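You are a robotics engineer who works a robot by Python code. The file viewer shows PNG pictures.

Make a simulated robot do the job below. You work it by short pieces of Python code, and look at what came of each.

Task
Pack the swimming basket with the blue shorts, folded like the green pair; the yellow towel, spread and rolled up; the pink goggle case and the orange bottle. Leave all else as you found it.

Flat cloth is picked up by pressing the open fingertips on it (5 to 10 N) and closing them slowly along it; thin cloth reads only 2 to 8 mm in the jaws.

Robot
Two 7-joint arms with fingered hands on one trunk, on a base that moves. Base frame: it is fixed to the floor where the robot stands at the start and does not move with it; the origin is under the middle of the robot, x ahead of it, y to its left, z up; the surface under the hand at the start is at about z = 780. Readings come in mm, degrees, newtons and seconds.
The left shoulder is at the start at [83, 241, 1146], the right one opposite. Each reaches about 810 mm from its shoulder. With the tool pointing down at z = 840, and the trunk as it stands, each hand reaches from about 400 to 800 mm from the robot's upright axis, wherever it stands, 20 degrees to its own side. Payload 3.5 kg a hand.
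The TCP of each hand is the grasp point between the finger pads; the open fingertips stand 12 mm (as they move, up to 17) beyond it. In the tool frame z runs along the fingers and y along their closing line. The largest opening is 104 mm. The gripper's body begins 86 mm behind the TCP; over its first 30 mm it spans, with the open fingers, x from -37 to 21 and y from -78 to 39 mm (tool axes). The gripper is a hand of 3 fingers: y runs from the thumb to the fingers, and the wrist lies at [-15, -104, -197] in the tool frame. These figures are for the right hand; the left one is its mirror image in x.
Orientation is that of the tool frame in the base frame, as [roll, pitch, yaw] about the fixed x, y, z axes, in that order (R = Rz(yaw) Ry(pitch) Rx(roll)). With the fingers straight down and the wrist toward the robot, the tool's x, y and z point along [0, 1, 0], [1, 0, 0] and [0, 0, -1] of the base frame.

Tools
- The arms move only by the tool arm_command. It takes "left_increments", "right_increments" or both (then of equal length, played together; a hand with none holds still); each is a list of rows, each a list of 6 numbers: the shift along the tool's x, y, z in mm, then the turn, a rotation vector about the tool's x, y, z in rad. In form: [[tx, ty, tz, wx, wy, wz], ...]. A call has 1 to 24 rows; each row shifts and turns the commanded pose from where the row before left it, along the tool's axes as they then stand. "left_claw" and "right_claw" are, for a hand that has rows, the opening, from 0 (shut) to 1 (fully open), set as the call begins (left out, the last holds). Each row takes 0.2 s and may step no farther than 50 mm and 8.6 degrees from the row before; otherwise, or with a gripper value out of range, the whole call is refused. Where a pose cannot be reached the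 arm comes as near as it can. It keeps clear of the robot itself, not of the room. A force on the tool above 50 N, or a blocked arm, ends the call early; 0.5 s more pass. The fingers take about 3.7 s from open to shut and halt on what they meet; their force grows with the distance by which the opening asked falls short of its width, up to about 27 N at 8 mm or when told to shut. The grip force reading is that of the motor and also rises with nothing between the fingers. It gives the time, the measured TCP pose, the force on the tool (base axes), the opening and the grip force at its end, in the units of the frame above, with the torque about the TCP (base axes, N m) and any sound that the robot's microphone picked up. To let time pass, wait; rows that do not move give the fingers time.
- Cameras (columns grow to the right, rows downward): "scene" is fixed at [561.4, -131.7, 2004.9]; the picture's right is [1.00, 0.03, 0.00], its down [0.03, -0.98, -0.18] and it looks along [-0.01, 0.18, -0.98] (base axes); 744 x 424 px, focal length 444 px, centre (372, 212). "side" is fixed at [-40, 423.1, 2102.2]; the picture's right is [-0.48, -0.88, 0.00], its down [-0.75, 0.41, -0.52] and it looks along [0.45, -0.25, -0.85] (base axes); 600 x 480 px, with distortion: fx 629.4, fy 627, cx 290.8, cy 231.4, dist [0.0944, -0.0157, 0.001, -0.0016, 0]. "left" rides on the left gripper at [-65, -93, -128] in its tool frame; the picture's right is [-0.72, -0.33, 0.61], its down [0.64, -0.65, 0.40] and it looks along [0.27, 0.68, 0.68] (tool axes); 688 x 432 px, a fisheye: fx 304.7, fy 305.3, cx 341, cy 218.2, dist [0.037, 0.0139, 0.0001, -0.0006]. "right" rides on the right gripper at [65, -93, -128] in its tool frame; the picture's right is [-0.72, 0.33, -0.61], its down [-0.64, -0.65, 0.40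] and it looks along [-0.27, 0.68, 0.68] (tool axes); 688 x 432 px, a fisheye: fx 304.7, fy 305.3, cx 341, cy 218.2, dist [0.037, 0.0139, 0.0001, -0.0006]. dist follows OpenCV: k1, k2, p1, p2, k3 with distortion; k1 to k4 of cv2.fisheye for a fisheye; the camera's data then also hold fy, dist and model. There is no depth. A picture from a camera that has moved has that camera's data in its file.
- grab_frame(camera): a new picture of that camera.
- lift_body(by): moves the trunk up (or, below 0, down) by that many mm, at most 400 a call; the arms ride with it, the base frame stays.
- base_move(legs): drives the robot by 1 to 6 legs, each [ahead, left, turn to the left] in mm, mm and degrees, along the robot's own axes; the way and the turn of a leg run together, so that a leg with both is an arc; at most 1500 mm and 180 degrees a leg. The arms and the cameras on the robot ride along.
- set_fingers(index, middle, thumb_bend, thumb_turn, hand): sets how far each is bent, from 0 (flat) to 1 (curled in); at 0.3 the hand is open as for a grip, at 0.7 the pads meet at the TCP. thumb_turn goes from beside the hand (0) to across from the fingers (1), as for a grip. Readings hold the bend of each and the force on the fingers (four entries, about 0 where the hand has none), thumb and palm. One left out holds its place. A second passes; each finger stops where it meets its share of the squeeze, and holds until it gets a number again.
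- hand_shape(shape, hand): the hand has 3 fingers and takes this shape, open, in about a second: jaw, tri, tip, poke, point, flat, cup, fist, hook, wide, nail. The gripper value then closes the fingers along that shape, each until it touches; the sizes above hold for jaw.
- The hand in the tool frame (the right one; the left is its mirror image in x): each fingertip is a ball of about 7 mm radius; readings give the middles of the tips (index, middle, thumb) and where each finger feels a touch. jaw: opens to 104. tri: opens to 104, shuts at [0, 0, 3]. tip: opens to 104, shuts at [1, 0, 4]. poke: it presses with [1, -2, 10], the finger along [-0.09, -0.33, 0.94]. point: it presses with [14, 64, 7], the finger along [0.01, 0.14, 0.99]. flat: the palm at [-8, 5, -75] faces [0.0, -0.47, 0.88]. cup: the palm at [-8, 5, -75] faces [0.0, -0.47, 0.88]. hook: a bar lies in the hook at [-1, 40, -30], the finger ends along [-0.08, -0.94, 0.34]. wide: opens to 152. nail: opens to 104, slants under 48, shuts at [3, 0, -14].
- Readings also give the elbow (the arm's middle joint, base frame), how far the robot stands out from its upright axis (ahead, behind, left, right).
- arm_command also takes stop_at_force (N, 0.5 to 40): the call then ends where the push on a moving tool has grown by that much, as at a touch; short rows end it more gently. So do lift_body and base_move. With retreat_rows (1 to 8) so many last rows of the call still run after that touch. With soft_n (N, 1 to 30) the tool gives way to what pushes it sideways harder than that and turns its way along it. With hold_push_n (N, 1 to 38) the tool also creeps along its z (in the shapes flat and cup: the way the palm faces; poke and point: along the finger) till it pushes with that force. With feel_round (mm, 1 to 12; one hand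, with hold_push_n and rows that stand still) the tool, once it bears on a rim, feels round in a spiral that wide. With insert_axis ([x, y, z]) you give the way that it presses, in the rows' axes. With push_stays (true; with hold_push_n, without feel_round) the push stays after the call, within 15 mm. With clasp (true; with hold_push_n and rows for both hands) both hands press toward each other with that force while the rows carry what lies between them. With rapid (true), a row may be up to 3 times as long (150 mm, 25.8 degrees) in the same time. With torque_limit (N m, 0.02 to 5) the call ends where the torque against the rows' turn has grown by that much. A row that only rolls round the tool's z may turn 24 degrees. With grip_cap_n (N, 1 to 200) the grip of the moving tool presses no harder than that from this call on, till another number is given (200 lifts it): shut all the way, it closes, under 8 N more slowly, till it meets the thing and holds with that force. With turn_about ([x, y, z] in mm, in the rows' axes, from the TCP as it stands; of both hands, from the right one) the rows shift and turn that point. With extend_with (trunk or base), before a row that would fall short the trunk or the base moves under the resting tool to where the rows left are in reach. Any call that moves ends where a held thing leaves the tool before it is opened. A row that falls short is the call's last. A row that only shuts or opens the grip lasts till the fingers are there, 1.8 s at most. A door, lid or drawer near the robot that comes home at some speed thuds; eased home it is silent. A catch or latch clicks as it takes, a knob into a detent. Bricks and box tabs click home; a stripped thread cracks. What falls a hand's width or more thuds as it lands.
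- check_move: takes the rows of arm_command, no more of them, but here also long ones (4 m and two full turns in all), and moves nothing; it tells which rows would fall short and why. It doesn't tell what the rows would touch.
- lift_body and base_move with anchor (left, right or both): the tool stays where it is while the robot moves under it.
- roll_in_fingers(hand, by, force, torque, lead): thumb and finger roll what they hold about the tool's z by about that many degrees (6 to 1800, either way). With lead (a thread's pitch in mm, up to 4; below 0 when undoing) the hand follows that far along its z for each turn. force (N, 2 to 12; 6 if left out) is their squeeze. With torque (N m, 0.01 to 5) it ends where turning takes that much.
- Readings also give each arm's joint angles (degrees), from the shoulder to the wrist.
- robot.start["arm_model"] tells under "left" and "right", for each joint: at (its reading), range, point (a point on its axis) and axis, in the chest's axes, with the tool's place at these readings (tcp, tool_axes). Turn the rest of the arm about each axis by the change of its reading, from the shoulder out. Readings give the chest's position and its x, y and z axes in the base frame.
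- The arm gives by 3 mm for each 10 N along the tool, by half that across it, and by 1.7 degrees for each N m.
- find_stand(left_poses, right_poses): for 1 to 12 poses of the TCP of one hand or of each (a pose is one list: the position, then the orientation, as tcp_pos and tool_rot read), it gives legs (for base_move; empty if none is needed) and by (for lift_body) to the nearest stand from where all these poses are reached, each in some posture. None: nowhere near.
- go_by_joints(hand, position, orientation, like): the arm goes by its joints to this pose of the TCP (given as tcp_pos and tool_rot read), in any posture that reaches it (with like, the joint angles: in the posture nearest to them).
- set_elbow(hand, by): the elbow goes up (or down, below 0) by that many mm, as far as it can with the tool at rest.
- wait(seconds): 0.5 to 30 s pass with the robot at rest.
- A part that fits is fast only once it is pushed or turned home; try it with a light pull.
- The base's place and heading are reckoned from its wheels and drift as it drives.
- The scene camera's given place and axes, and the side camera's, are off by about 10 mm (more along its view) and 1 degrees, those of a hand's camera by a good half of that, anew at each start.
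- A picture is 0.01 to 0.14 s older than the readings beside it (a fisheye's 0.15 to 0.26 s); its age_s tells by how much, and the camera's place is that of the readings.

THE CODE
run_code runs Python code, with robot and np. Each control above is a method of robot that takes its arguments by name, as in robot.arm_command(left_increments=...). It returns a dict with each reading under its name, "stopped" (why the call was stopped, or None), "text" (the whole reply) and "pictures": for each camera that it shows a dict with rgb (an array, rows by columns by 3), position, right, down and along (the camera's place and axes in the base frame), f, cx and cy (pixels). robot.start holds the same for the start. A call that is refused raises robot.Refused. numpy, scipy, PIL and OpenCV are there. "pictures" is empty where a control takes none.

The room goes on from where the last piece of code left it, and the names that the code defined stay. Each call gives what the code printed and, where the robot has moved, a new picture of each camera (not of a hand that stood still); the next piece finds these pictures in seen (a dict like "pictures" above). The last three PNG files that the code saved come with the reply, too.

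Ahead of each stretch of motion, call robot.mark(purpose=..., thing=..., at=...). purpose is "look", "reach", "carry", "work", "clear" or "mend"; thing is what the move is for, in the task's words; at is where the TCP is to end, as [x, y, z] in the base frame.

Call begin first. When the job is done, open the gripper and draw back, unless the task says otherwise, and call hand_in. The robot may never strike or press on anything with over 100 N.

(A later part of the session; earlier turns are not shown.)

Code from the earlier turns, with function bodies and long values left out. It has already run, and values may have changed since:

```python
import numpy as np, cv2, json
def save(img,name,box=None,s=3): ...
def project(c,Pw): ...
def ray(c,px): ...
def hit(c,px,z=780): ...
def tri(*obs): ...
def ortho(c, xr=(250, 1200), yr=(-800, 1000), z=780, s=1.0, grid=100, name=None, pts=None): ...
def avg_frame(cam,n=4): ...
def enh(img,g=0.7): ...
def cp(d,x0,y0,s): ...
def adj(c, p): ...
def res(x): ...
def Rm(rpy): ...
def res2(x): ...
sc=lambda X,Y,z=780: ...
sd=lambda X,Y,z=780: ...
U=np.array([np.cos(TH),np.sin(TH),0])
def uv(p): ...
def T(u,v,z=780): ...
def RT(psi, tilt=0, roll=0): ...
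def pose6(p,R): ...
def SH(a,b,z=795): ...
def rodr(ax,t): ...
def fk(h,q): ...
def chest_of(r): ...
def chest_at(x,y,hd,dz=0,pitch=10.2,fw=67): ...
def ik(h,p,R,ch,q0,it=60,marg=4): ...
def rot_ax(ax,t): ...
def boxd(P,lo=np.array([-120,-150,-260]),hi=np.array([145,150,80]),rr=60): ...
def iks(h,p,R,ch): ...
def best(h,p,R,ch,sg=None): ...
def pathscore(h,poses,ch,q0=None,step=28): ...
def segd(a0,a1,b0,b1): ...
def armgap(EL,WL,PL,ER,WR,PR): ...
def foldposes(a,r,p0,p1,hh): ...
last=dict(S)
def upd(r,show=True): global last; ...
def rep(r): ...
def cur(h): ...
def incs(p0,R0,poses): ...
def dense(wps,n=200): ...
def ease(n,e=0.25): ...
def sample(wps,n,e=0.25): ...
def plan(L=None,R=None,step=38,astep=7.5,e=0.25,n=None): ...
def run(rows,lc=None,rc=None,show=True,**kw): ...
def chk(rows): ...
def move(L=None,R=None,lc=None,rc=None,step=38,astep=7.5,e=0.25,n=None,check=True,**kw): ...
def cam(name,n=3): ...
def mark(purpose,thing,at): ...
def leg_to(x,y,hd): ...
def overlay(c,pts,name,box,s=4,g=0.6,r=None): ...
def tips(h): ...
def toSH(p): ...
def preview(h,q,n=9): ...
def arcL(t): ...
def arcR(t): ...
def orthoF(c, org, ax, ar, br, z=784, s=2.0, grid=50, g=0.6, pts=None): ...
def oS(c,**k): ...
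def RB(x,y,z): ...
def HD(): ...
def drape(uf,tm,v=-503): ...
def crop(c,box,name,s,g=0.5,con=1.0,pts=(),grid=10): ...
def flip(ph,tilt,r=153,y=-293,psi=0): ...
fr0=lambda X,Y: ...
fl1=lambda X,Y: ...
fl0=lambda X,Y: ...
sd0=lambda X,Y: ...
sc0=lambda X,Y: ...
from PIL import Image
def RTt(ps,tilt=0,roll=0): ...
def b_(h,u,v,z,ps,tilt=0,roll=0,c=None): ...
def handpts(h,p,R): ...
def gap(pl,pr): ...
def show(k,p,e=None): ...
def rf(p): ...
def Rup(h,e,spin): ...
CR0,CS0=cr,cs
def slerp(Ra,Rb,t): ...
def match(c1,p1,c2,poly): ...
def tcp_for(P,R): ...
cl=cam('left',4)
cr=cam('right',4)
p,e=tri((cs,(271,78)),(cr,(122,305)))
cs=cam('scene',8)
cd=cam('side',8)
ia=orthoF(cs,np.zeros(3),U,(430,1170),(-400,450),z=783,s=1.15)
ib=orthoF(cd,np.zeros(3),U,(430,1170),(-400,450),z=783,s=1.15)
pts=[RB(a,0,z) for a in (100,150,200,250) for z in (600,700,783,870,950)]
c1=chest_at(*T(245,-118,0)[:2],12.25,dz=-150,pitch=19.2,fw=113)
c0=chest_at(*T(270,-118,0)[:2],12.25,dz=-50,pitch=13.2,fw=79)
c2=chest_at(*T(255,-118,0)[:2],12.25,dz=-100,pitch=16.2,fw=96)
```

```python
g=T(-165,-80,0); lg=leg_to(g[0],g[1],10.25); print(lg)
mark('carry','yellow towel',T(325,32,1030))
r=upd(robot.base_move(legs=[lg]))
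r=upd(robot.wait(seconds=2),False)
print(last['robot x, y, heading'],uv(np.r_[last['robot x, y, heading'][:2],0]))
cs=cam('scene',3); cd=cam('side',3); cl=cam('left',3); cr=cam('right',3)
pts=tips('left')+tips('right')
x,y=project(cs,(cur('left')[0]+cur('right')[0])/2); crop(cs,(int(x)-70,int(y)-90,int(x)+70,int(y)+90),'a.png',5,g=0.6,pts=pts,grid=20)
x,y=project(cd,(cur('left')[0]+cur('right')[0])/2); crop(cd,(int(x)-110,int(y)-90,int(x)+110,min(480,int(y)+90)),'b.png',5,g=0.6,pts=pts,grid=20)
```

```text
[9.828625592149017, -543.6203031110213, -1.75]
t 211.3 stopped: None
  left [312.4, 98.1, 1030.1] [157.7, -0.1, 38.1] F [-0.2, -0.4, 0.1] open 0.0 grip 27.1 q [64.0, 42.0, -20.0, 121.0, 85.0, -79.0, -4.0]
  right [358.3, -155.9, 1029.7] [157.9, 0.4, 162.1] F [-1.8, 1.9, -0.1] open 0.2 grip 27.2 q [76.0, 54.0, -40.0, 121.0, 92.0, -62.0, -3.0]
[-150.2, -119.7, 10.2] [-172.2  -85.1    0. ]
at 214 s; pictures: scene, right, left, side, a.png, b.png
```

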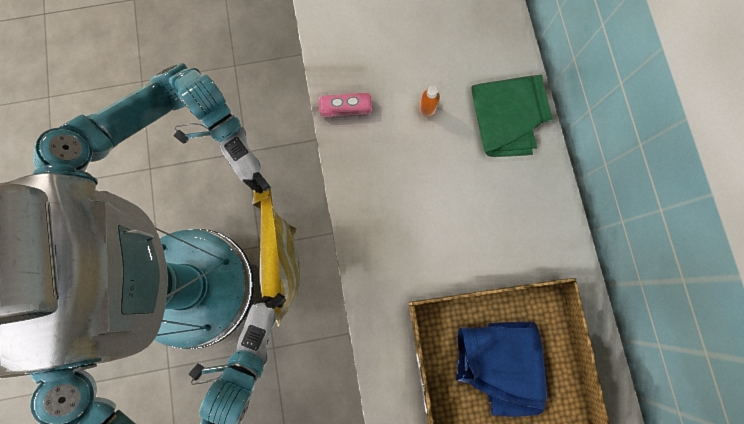

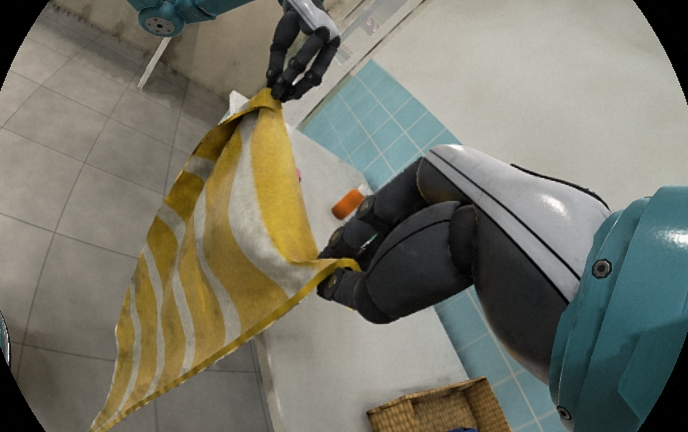

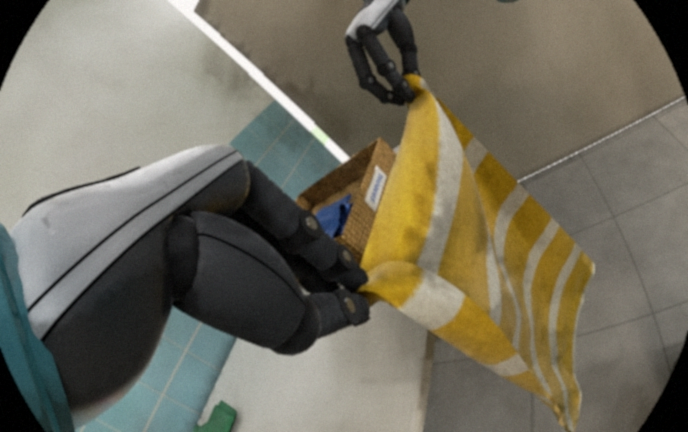

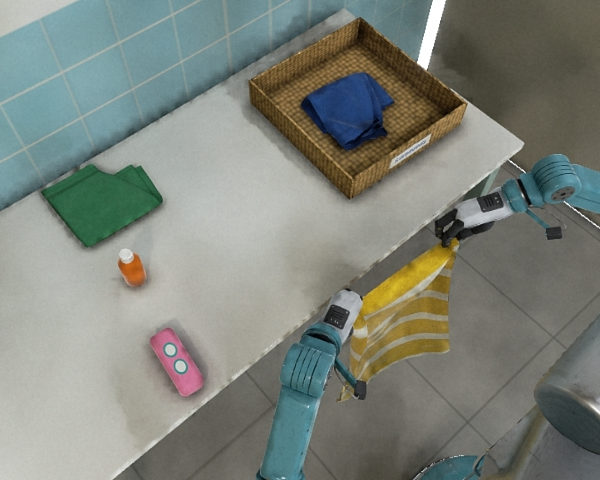

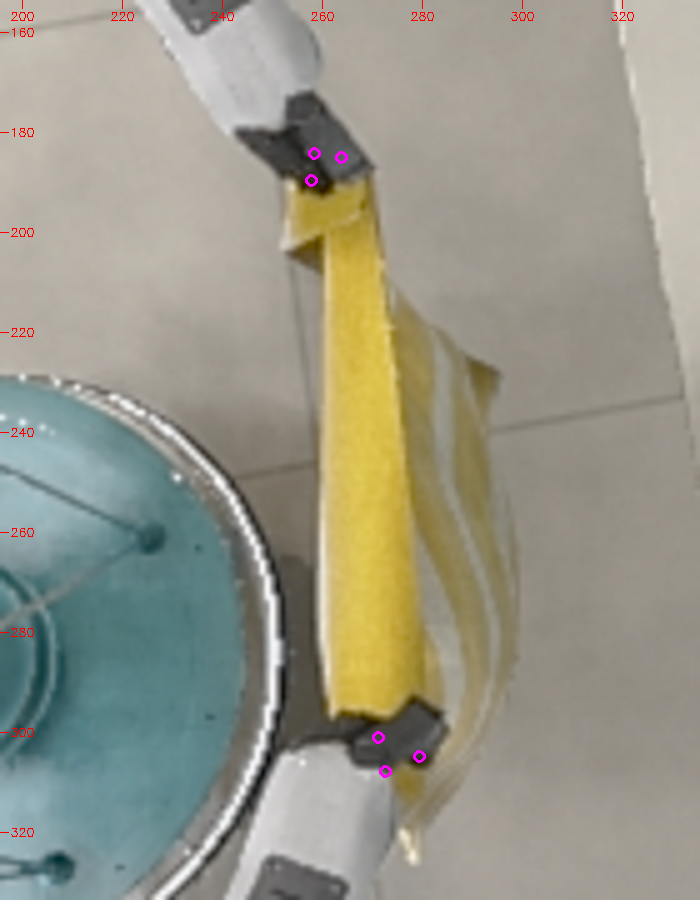

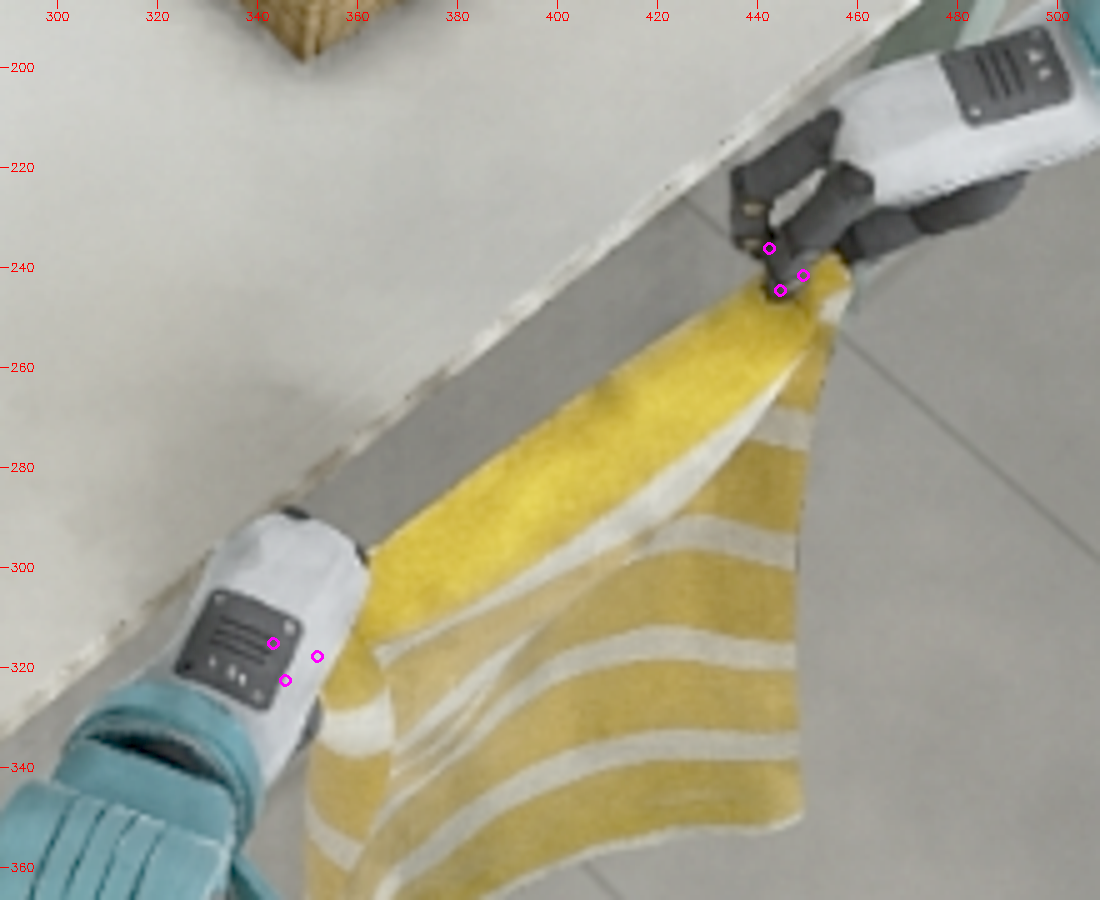

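```python
hd=last['robot x, y, heading'][2]; ch=chest_of(last)
RLg=RT(hd-98,0,45); RRg=RT(hd+50,-4,-36)
pl,Rl=cur('left'); pr,Rr=cur('right')
Lw=[(RB(520,131,965),slerp(Rl,RLg,0.6)),(RB(580,133,890),RLg),(RB(660,133,845),RLg),(RB(750,133,830),RLg)]
Rw=[(RB(518,-128,957),slerp(Rr,RRg,0.6)),(RB(572,-127,877),RRg),(RB(645,-127,840),RRg),(RB(733,-127,830),RRg)]
ps,rows=plan(Lw,Rw,step=22,astep=5.5); print(len(rows['left']))
print([round(np.linalg.norm(a[0]-b[0])) for a,b in zip(ps['left'],ps['right'])]); print([round(gap(a,b)) for a,b in zip(ps['left'],ps['right'])])
ok=chk(rows)
for h,w in (('left',Lw),('right',Rw)):
    P,rad=handpts(h,*w[-1]); print(h,[(*rf(p).astype(int).tolist(),int(r_)) for p,r_ in zip(P,rad)]); m,q,E,W=best(h,*w[-1],ch,-1); print(m,q.round(),rf(E))
if ok:
    mark('work','yellow towel',Lw[-1][0]); r=run(rows)
    print(rf(last['left_elbow']),rf(last['right_elbow']))
```

```text
27
[258, 258, 258, 258, 258, 258, 259, 259, 259, 260, 260, 260, 260, 260, 260, 261, 260, 260, 260, 260, 260, 260, 260, 260, 260, 261, 261]
[164, 161, 157, 152, 146, 140, 134, 128, 122, 118, 114, 111, 108, 105, 101, 101, 101, 101, 101, 101, 101, 101, 100, 100, 100, 100, 100]
every row is in reach
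left [(750, 133, 830, 15), (720, 97, 855, 25), (694, 90, 879, 28), (676, 118, 901, 30), (721, 182, 865, 18), (688, 202, 901, 28), (628, 244, 875, 25), (637, 254, 980, 55), (660, 211, 942, 42)]
17.556634843690745 [  66.    2.   -0.   51.   47.  -72. -116.] [360. 250. 939.]
right [(733, -127, 830, 15), (744, -82, 855, 25), (736, -59, 883, 28), (708, -66, 909, 30), (683, -140, 873, 18), (653, -131, 915, 28), (578, -112, 902, 25), (594, -131, 1005, 55), (634, -117, 960, 42)]
35.32310630280023 [ 103.   19. -109.   68.   54.  -42.   10.] [ 396. -312. 1086.]
t 217.3 stopped: None
  left [379.6, 107.5, 905.9] [175.9, -41.6, 7.2] F [0.6, -4.1, 0.9] open 0.0 grip 26.9 q [54.0, 41.0, -33.0, 117.0, 68.0, -64.0, -59.0]
  right [422.1, -143.7, 889.9] [-177.5, 33.0, 153.3] F [-1.7, 6.7, 1.3] open 0.2 grip 26.7 q [78.0, 37.0, -68.0, 121.0, 36.0, -82.0, 11.0]
  >> left joints allow a turn about the tool's z of: [220.0, -90.0] | right joints allow a turn about the tool's z of: [120.0, -200.0]
t 220.6 stopped: None
  left [563.1, 140.6, 829.7] [179.9, -45.0, 1.8] F [-1.5, -4.4, 1.7] open 0.0 grip 26.7 q [71.0, 17.0, -38.0, 52.0, 79.0, -56.0, -107.0]
  right [592.3, -111.8, 830.2] [-175.4, 35.8, 153.2] F [-1.5, 6.9, 0.1] open 0.2 grip 27.3 q [82.0, 19.0, -71.0, 69.0, 37.0, -57.0, -9.0]
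  >> left joints allow a turn about the tool's z of: [40.0, -90.0] | right joints allow a turn about the tool's z of: [100.0, -40.0]
[363. 313. 961.] [ 380. -311. 1000.]
at 221 s; pictures: scene, right, left, side
```

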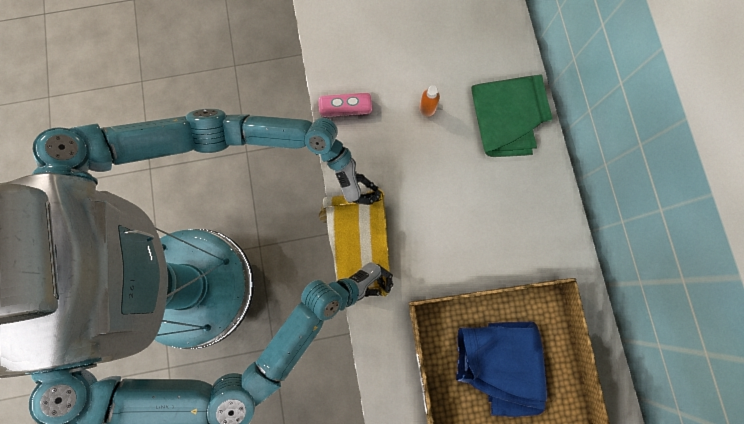

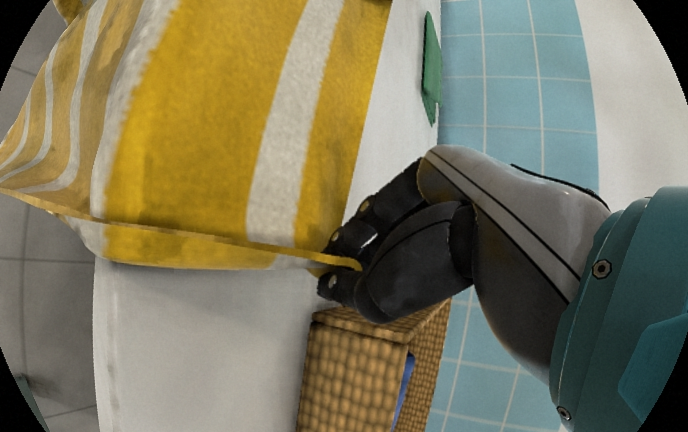

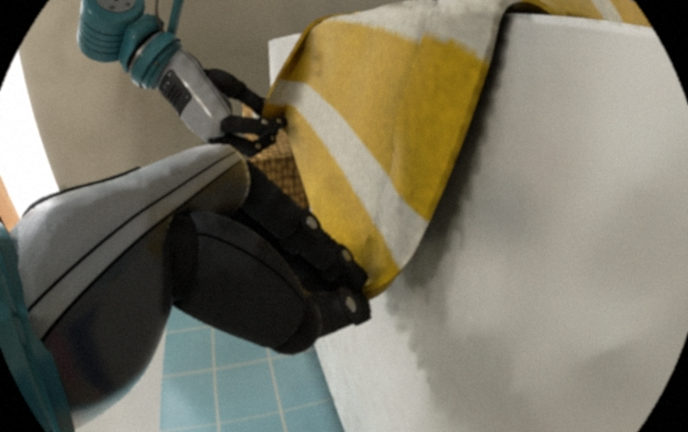

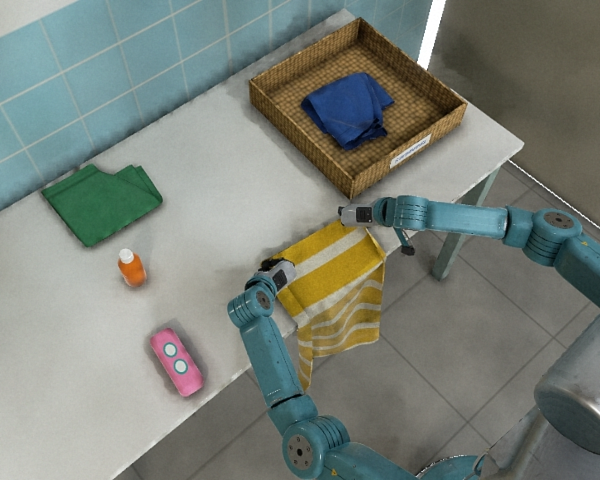

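```python
cs=cam('scene',6); cd=cam('side',6); cl=cam('left',4); cr=cam('right',4)
crop(cs,(305,170,415,315),'a.png',7,g=0.6,grid=20)
crop(cd,(250,190,420,400),'b.png',5,g=0.6,grid=20)
a=enh(cl['rgb'],0.55)[0:340,230:688]; b=enh(cr['rgb'],0.55)[0:340,0:430]
Image.fromarray(np.hstack([a,b])).resize((1600,612),Image.LANCZOS).save('c.png')
```

```text
at 225 s; pictures: a.png, b.png, c.png
```

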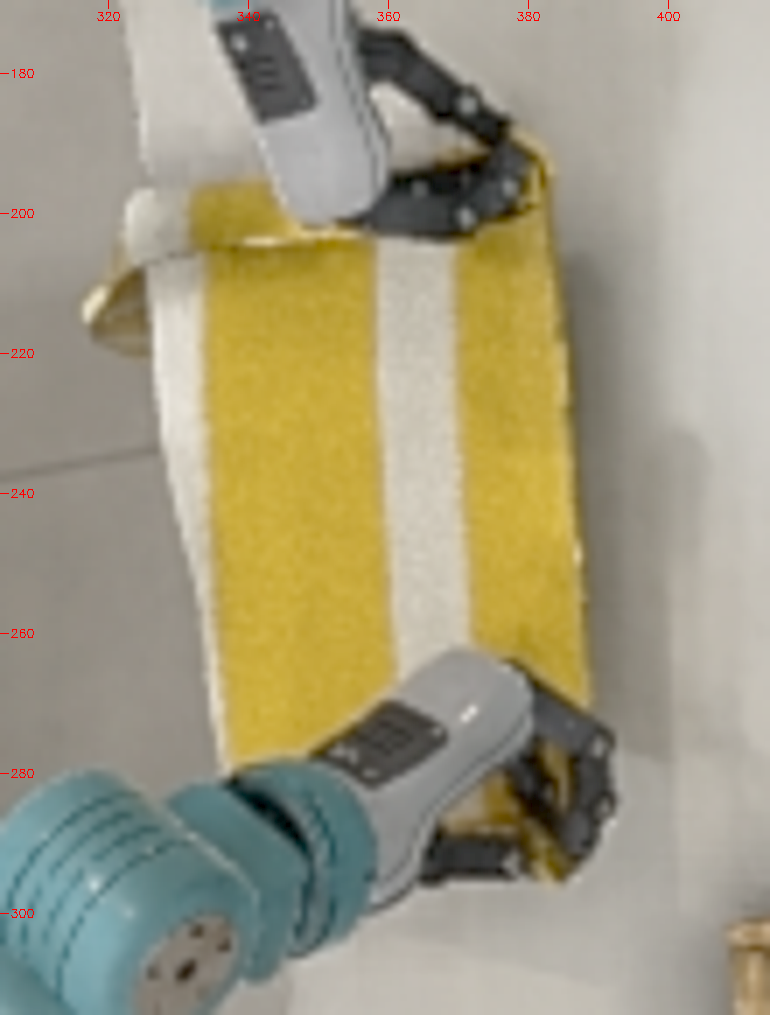

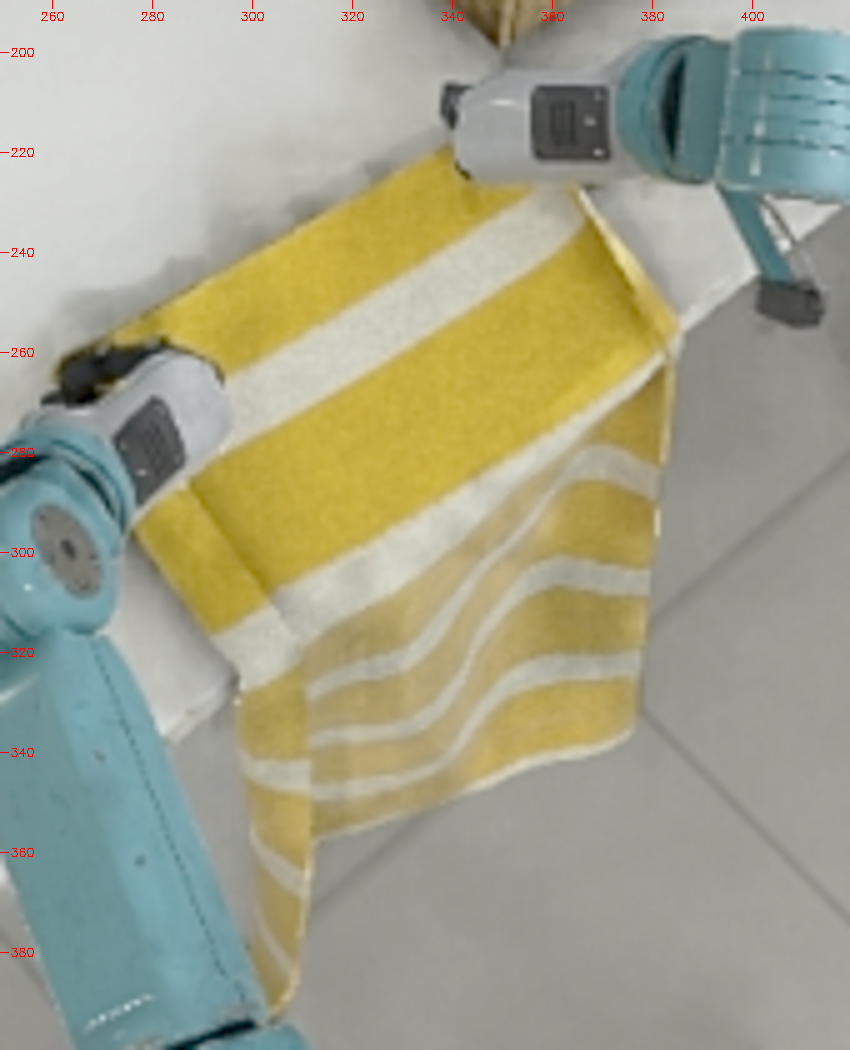

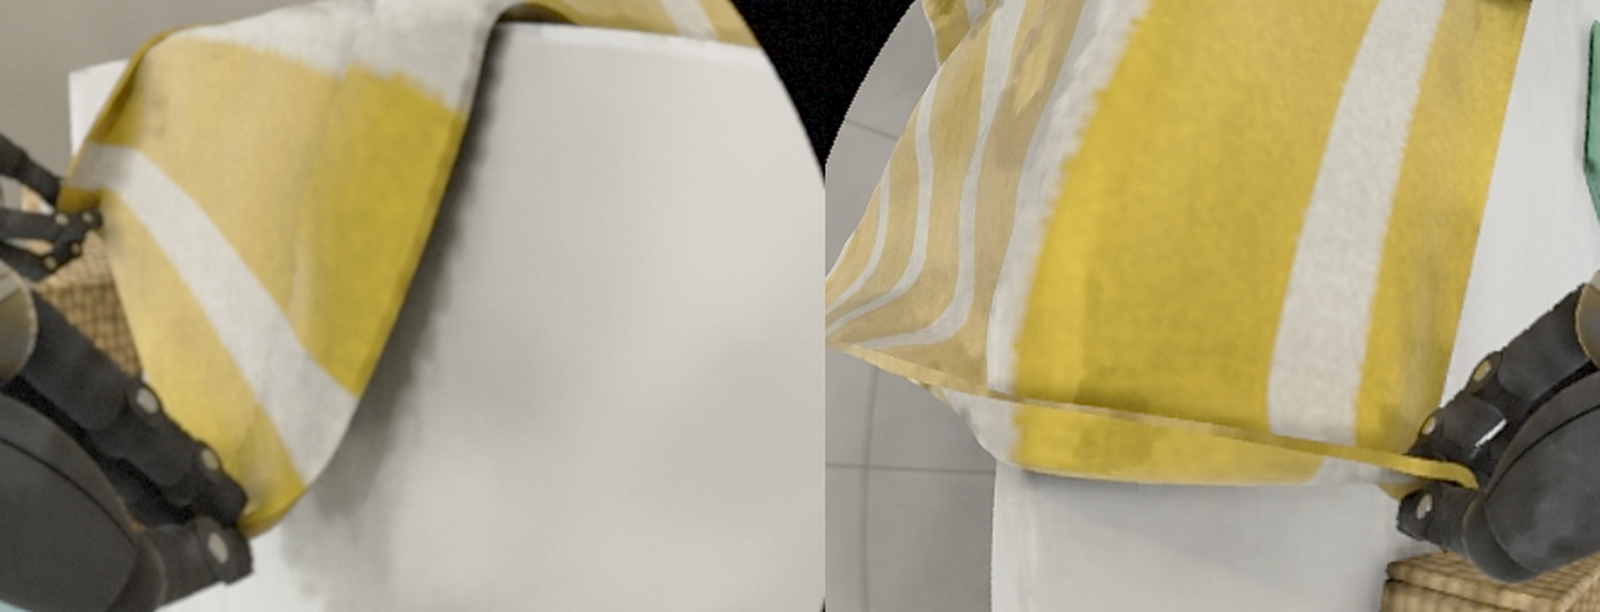

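```python
RLm=RT(hd-92,6,40); RRm=RT(hd+58,8,-25)
Lw=[(RB(690,131,935),slerp(RLg,RLm,0.4)),(RB(570,131,1070),RLm)]
Rw=[(RB(678,-124,928),slerp(RRg,RRm,0.4)),(RB(566,-124,1054),RRm)]
mark('mend','yellow towel',Lw[-1][0])
r=move(Lw,Rw,step=28)
r=upd(robot.wait(seconds=2),False)
cd=cam('side',3); cl=cam('left',2); cr=cam('right',2)
crop(cd,(250,190,470,420),'a.png',4,g=0.6,grid=20)
Image.fromarray(np.hstack([enh(cl['rgb'],0.55)[:,230:688],enh(cr['rgb'],0.55)[:,0:430]])).resize((1600,778),Image.LANCZOS).save('b.png')
```

```text
every row is in reach
t 227.9 stopped: None
  left [389.5, 110.7, 1069.1] [172.4, -39.9, 13.3] F [0.4, -2.6, 0.7] open 0.0 grip 27.1 q [79.0, 36.0, -30.0, 110.0, 77.0, -81.0, -45.0]
  right [429.4, -142.1, 1054.0] [171.5, 24.9, 154.5] F [-1.5, 5.3, -0.1] open 0.2 grip 27.0 q [94.0, 40.0, -53.0, 114.0, 66.0, -81.0, 3.0]
  >> left joints allow a turn about the tool's z of: [160.0, -150.0] | right joints allow a turn about the tool's z of: [150.0, -180.0]
at 233 s; pictures: scene, right, left, side, a.png, b.png
```

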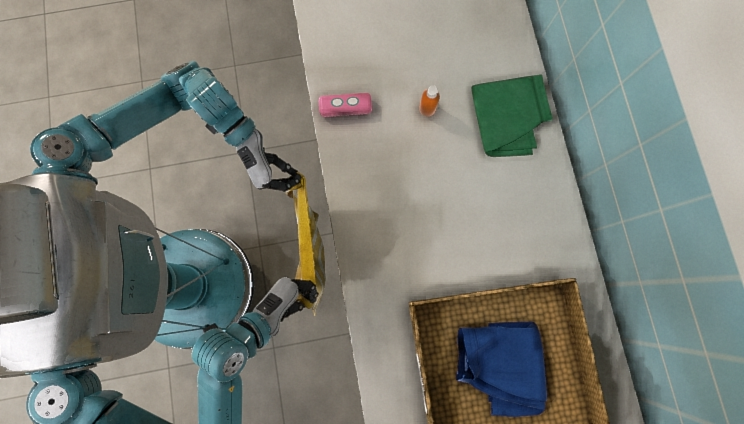

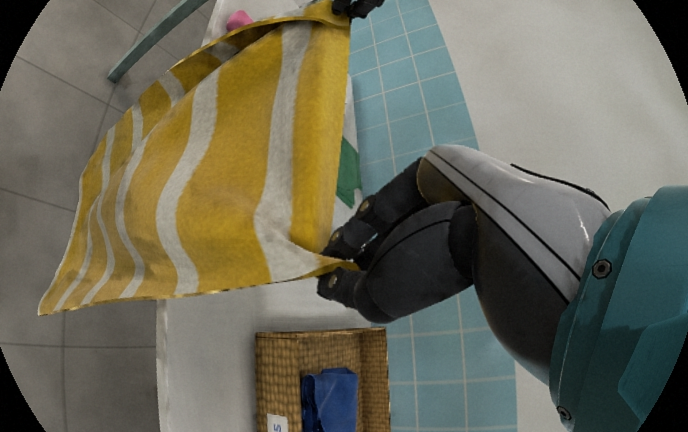

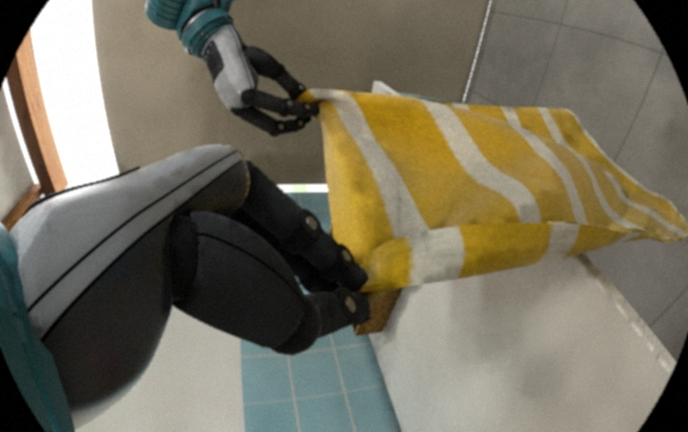

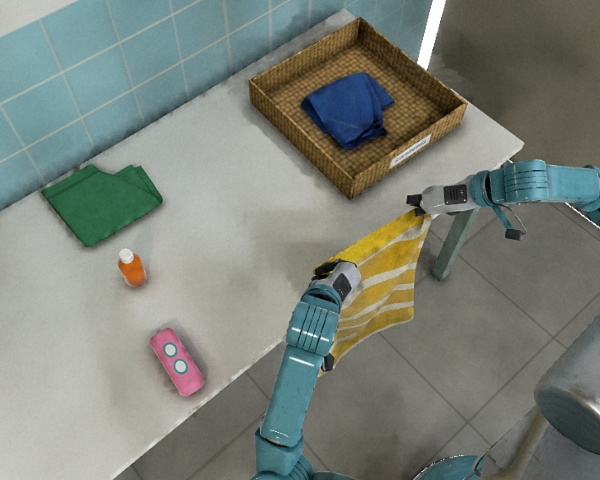

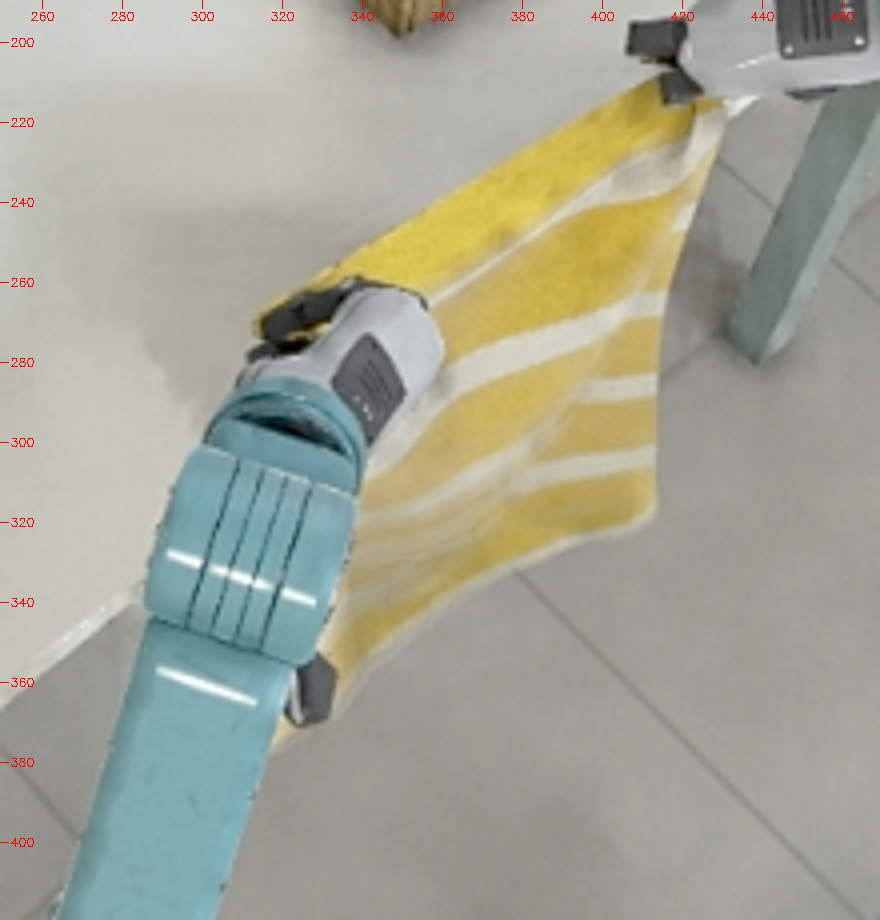

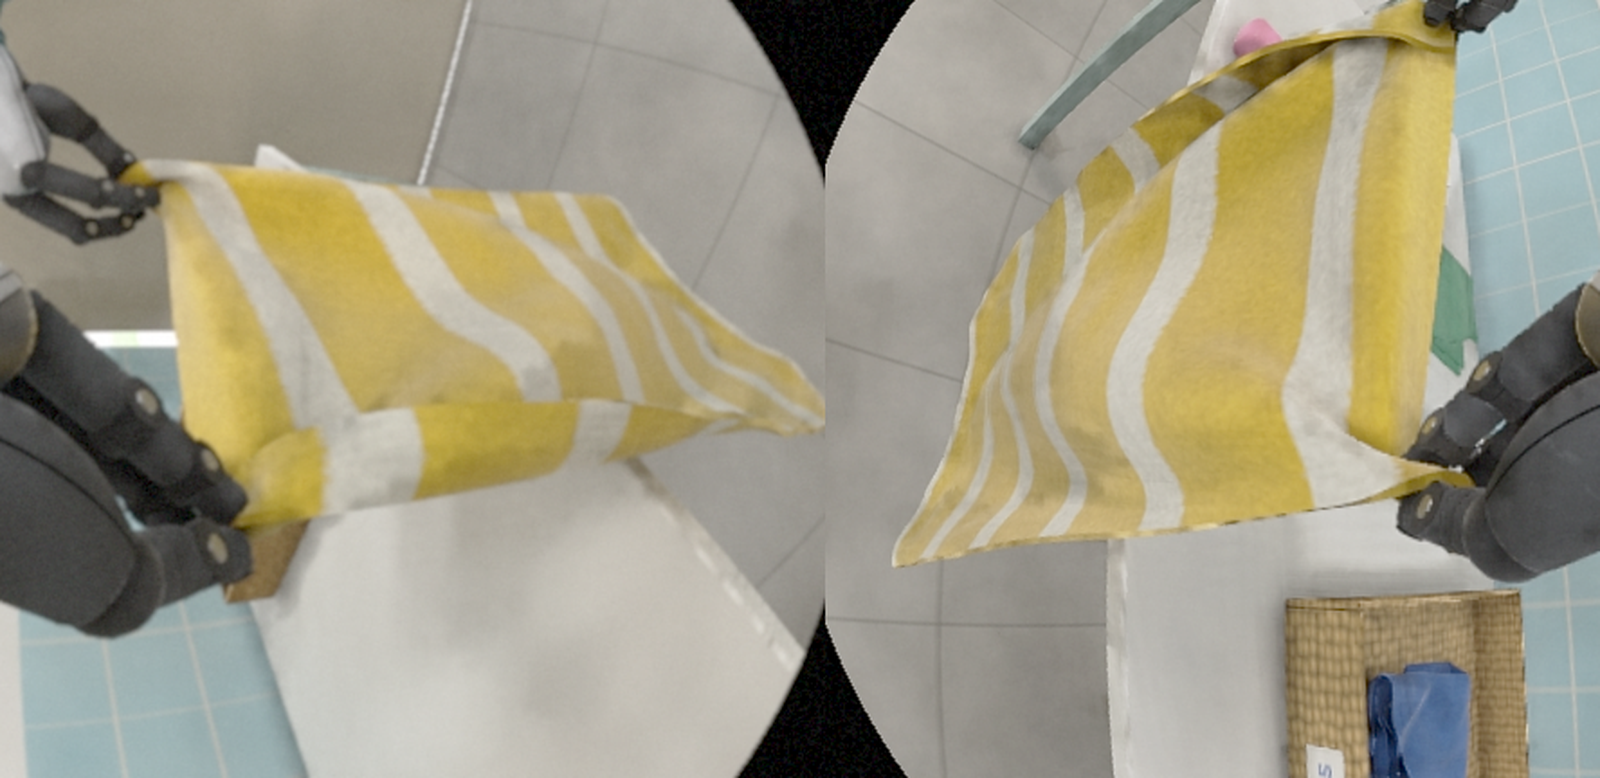

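```python
g=T(60,-88,0); lg=leg_to(g[0],g[1],10.25); print(lg)
mark('work','yellow towel',T(1017,12,812))
r=upd(robot.base_move(legs=[lg]))
print(uv(np.r_[last['robot x, y, heading'][:2],0]),last['robot x, y, heading'])
cs=cam('scene',2); cd=cam('side',2); cl=cam('left',1); cr=cam('right',1)
crop(cs,(290,150,450,330),'a.png',5,g=0.6,grid=20)
Image.fromarray(np.hstack([enh(cl['rgb'],0.55)[:,230:688],enh(cr['rgb'],0.55)[:,0:430]])).resize((1600,778),Image.LANCZOS).save('b.png')
```

```text
[232.13507243156258, 5.311416703358208, 0.05000000000000071]
t 234.9 stopped: None
  left [614.5, 157.5, 1069.2] [172.4, -39.8, 13.3] F [-0.5, -2.3, 1.1] open 0.0 grip 26.7 q [79.0, 36.0, -30.0, 110.0, 78.0, -81.0, -45.0]
  right [656.4, -94.8, 1053.9] [171.5, 24.9, 154.6] F [-1.2, 4.4, -0.1] open 0.2 grip 27.1 q [94.0, 40.0, -53.0, 114.0, 66.0, -81.0, 3.0]
[ 58.1 -84.5   0. ] [74.7, -70.2, 10.2]
at 237 s; pictures: scene, right, left, side, a.png, b.png
```

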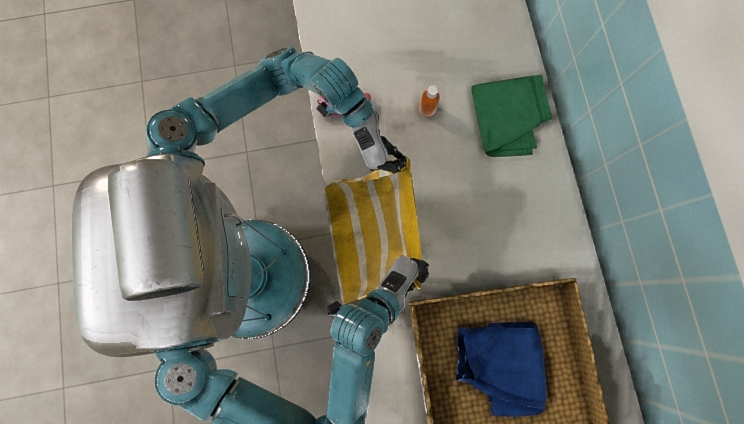

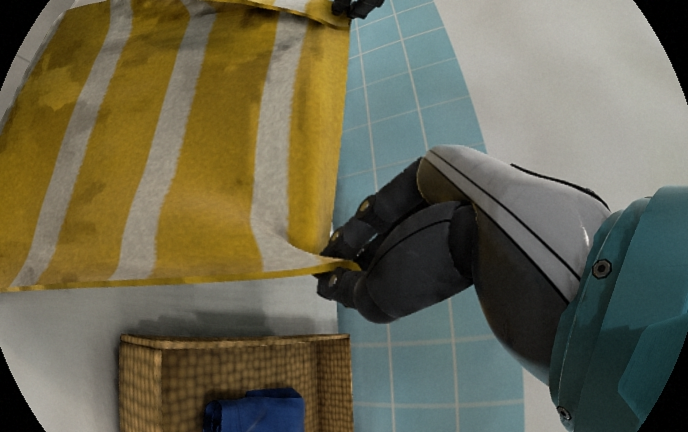

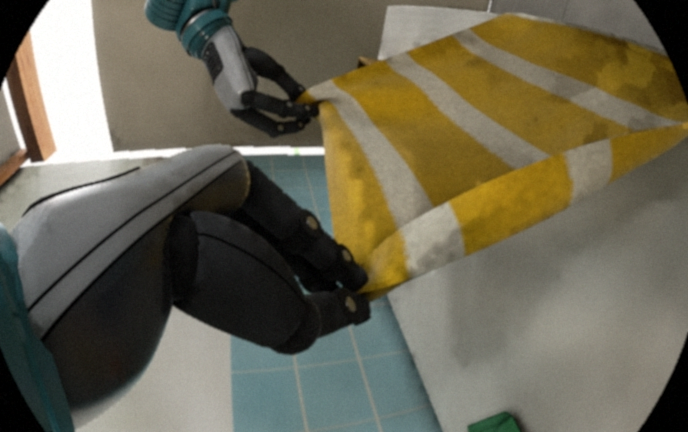

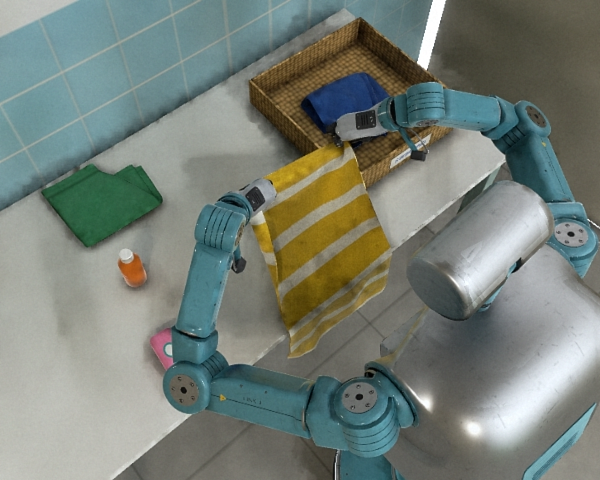

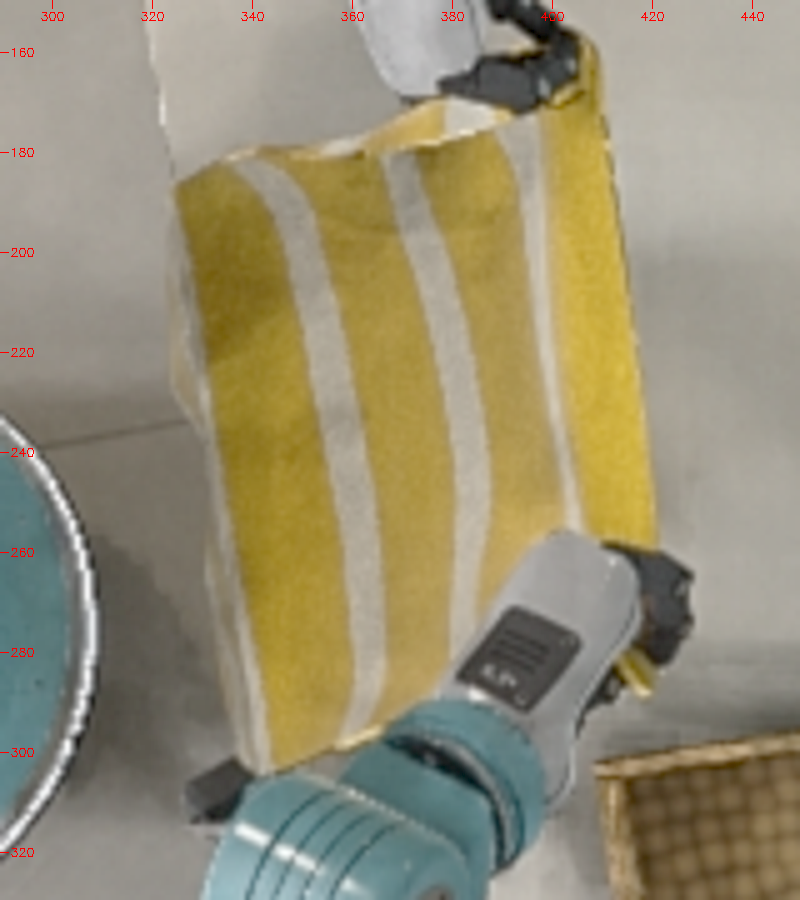

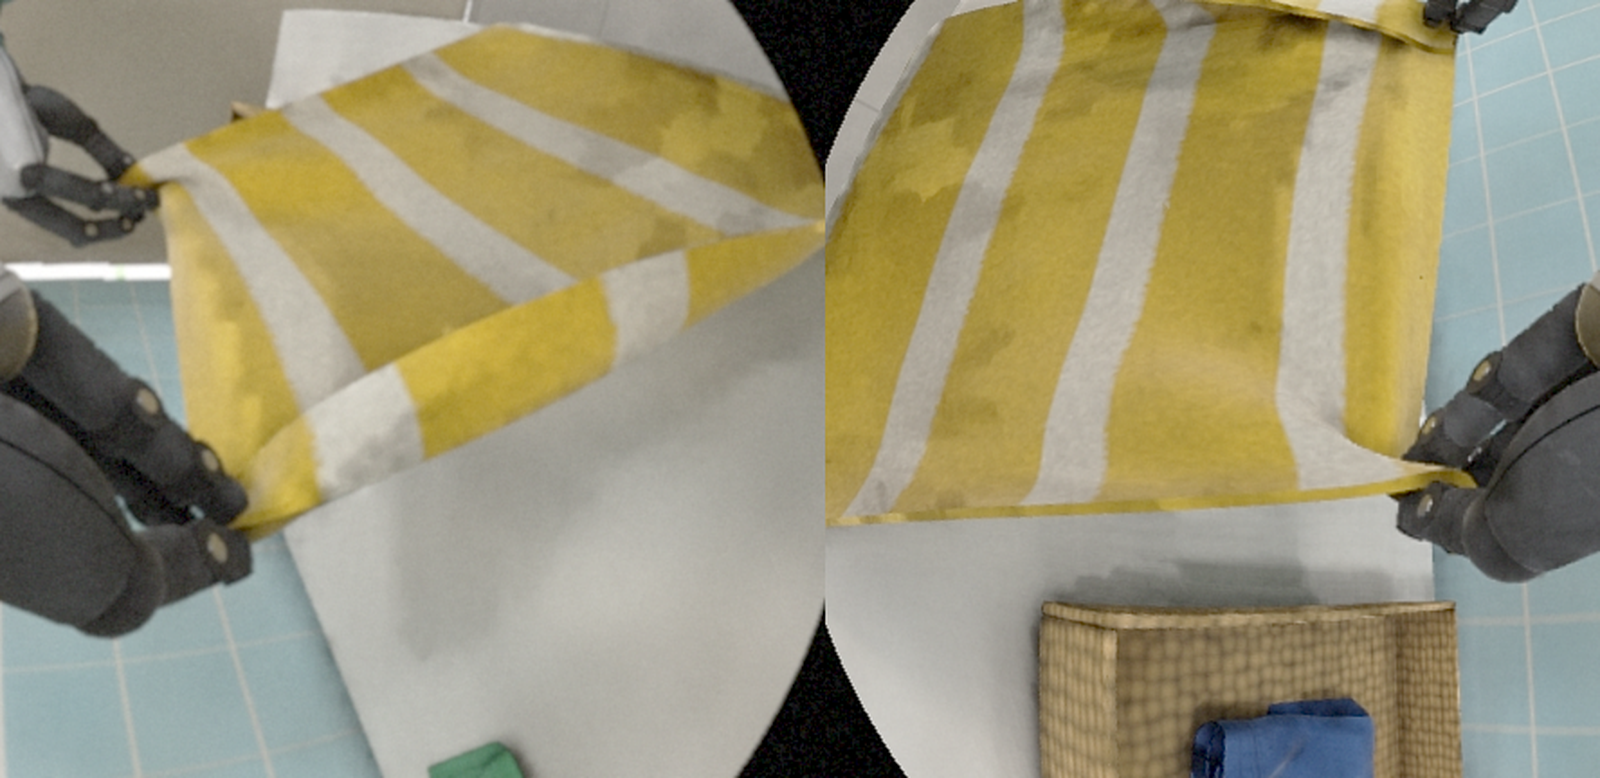

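```python
g=T(250,-94,0); lg=leg_to(g[0],g[1],10.25); print(lg)
r=upd(robot.base_move(legs=[lg]))
print(uv(np.r_[last['robot x, y, heading'][:2],0]),last['robot x, y, heading'])
cs=cam('scene',2); cd=cam('side',2); cl=cam('left',1); cr=cam('right',1)
ia=orthoF(cs,np.zeros(3),U,(400,1100),(-350,150),z=785,s=1.4)
ib=orthoF(cd,np.zeros(3),U,(400,1100),(-350,150),z=785,s=1.4)
Image.fromarray(np.hstack([ia,ib])).save('a.png')
```

```text
[192.11328575594246, -2.7619988640571527, 0.05000000000000071]
t 243.0 stopped: None
  left [804.4, 187.7, 1068.6] [172.4, -39.8, 13.2] F [-0.6, -1.4, 0.7] open 0.0 grip 27.1 q [79.0, 36.0, -30.0, 110.0, 78.0, -81.0, -45.0]
  right [846.1, -63.2, 1053.7] [171.6, 24.9, 154.6] F [-0.4, 3.4, 0.8] open 0.2 grip 27.1 q [94.0, 40.0, -53.0, 114.0, 65.0, -81.0, 3.0]
[252.7 -95.7   0. ] [267.3, -39.9, 10.2]
at 245 s; pictures: scene, right, left, side, a.png
```

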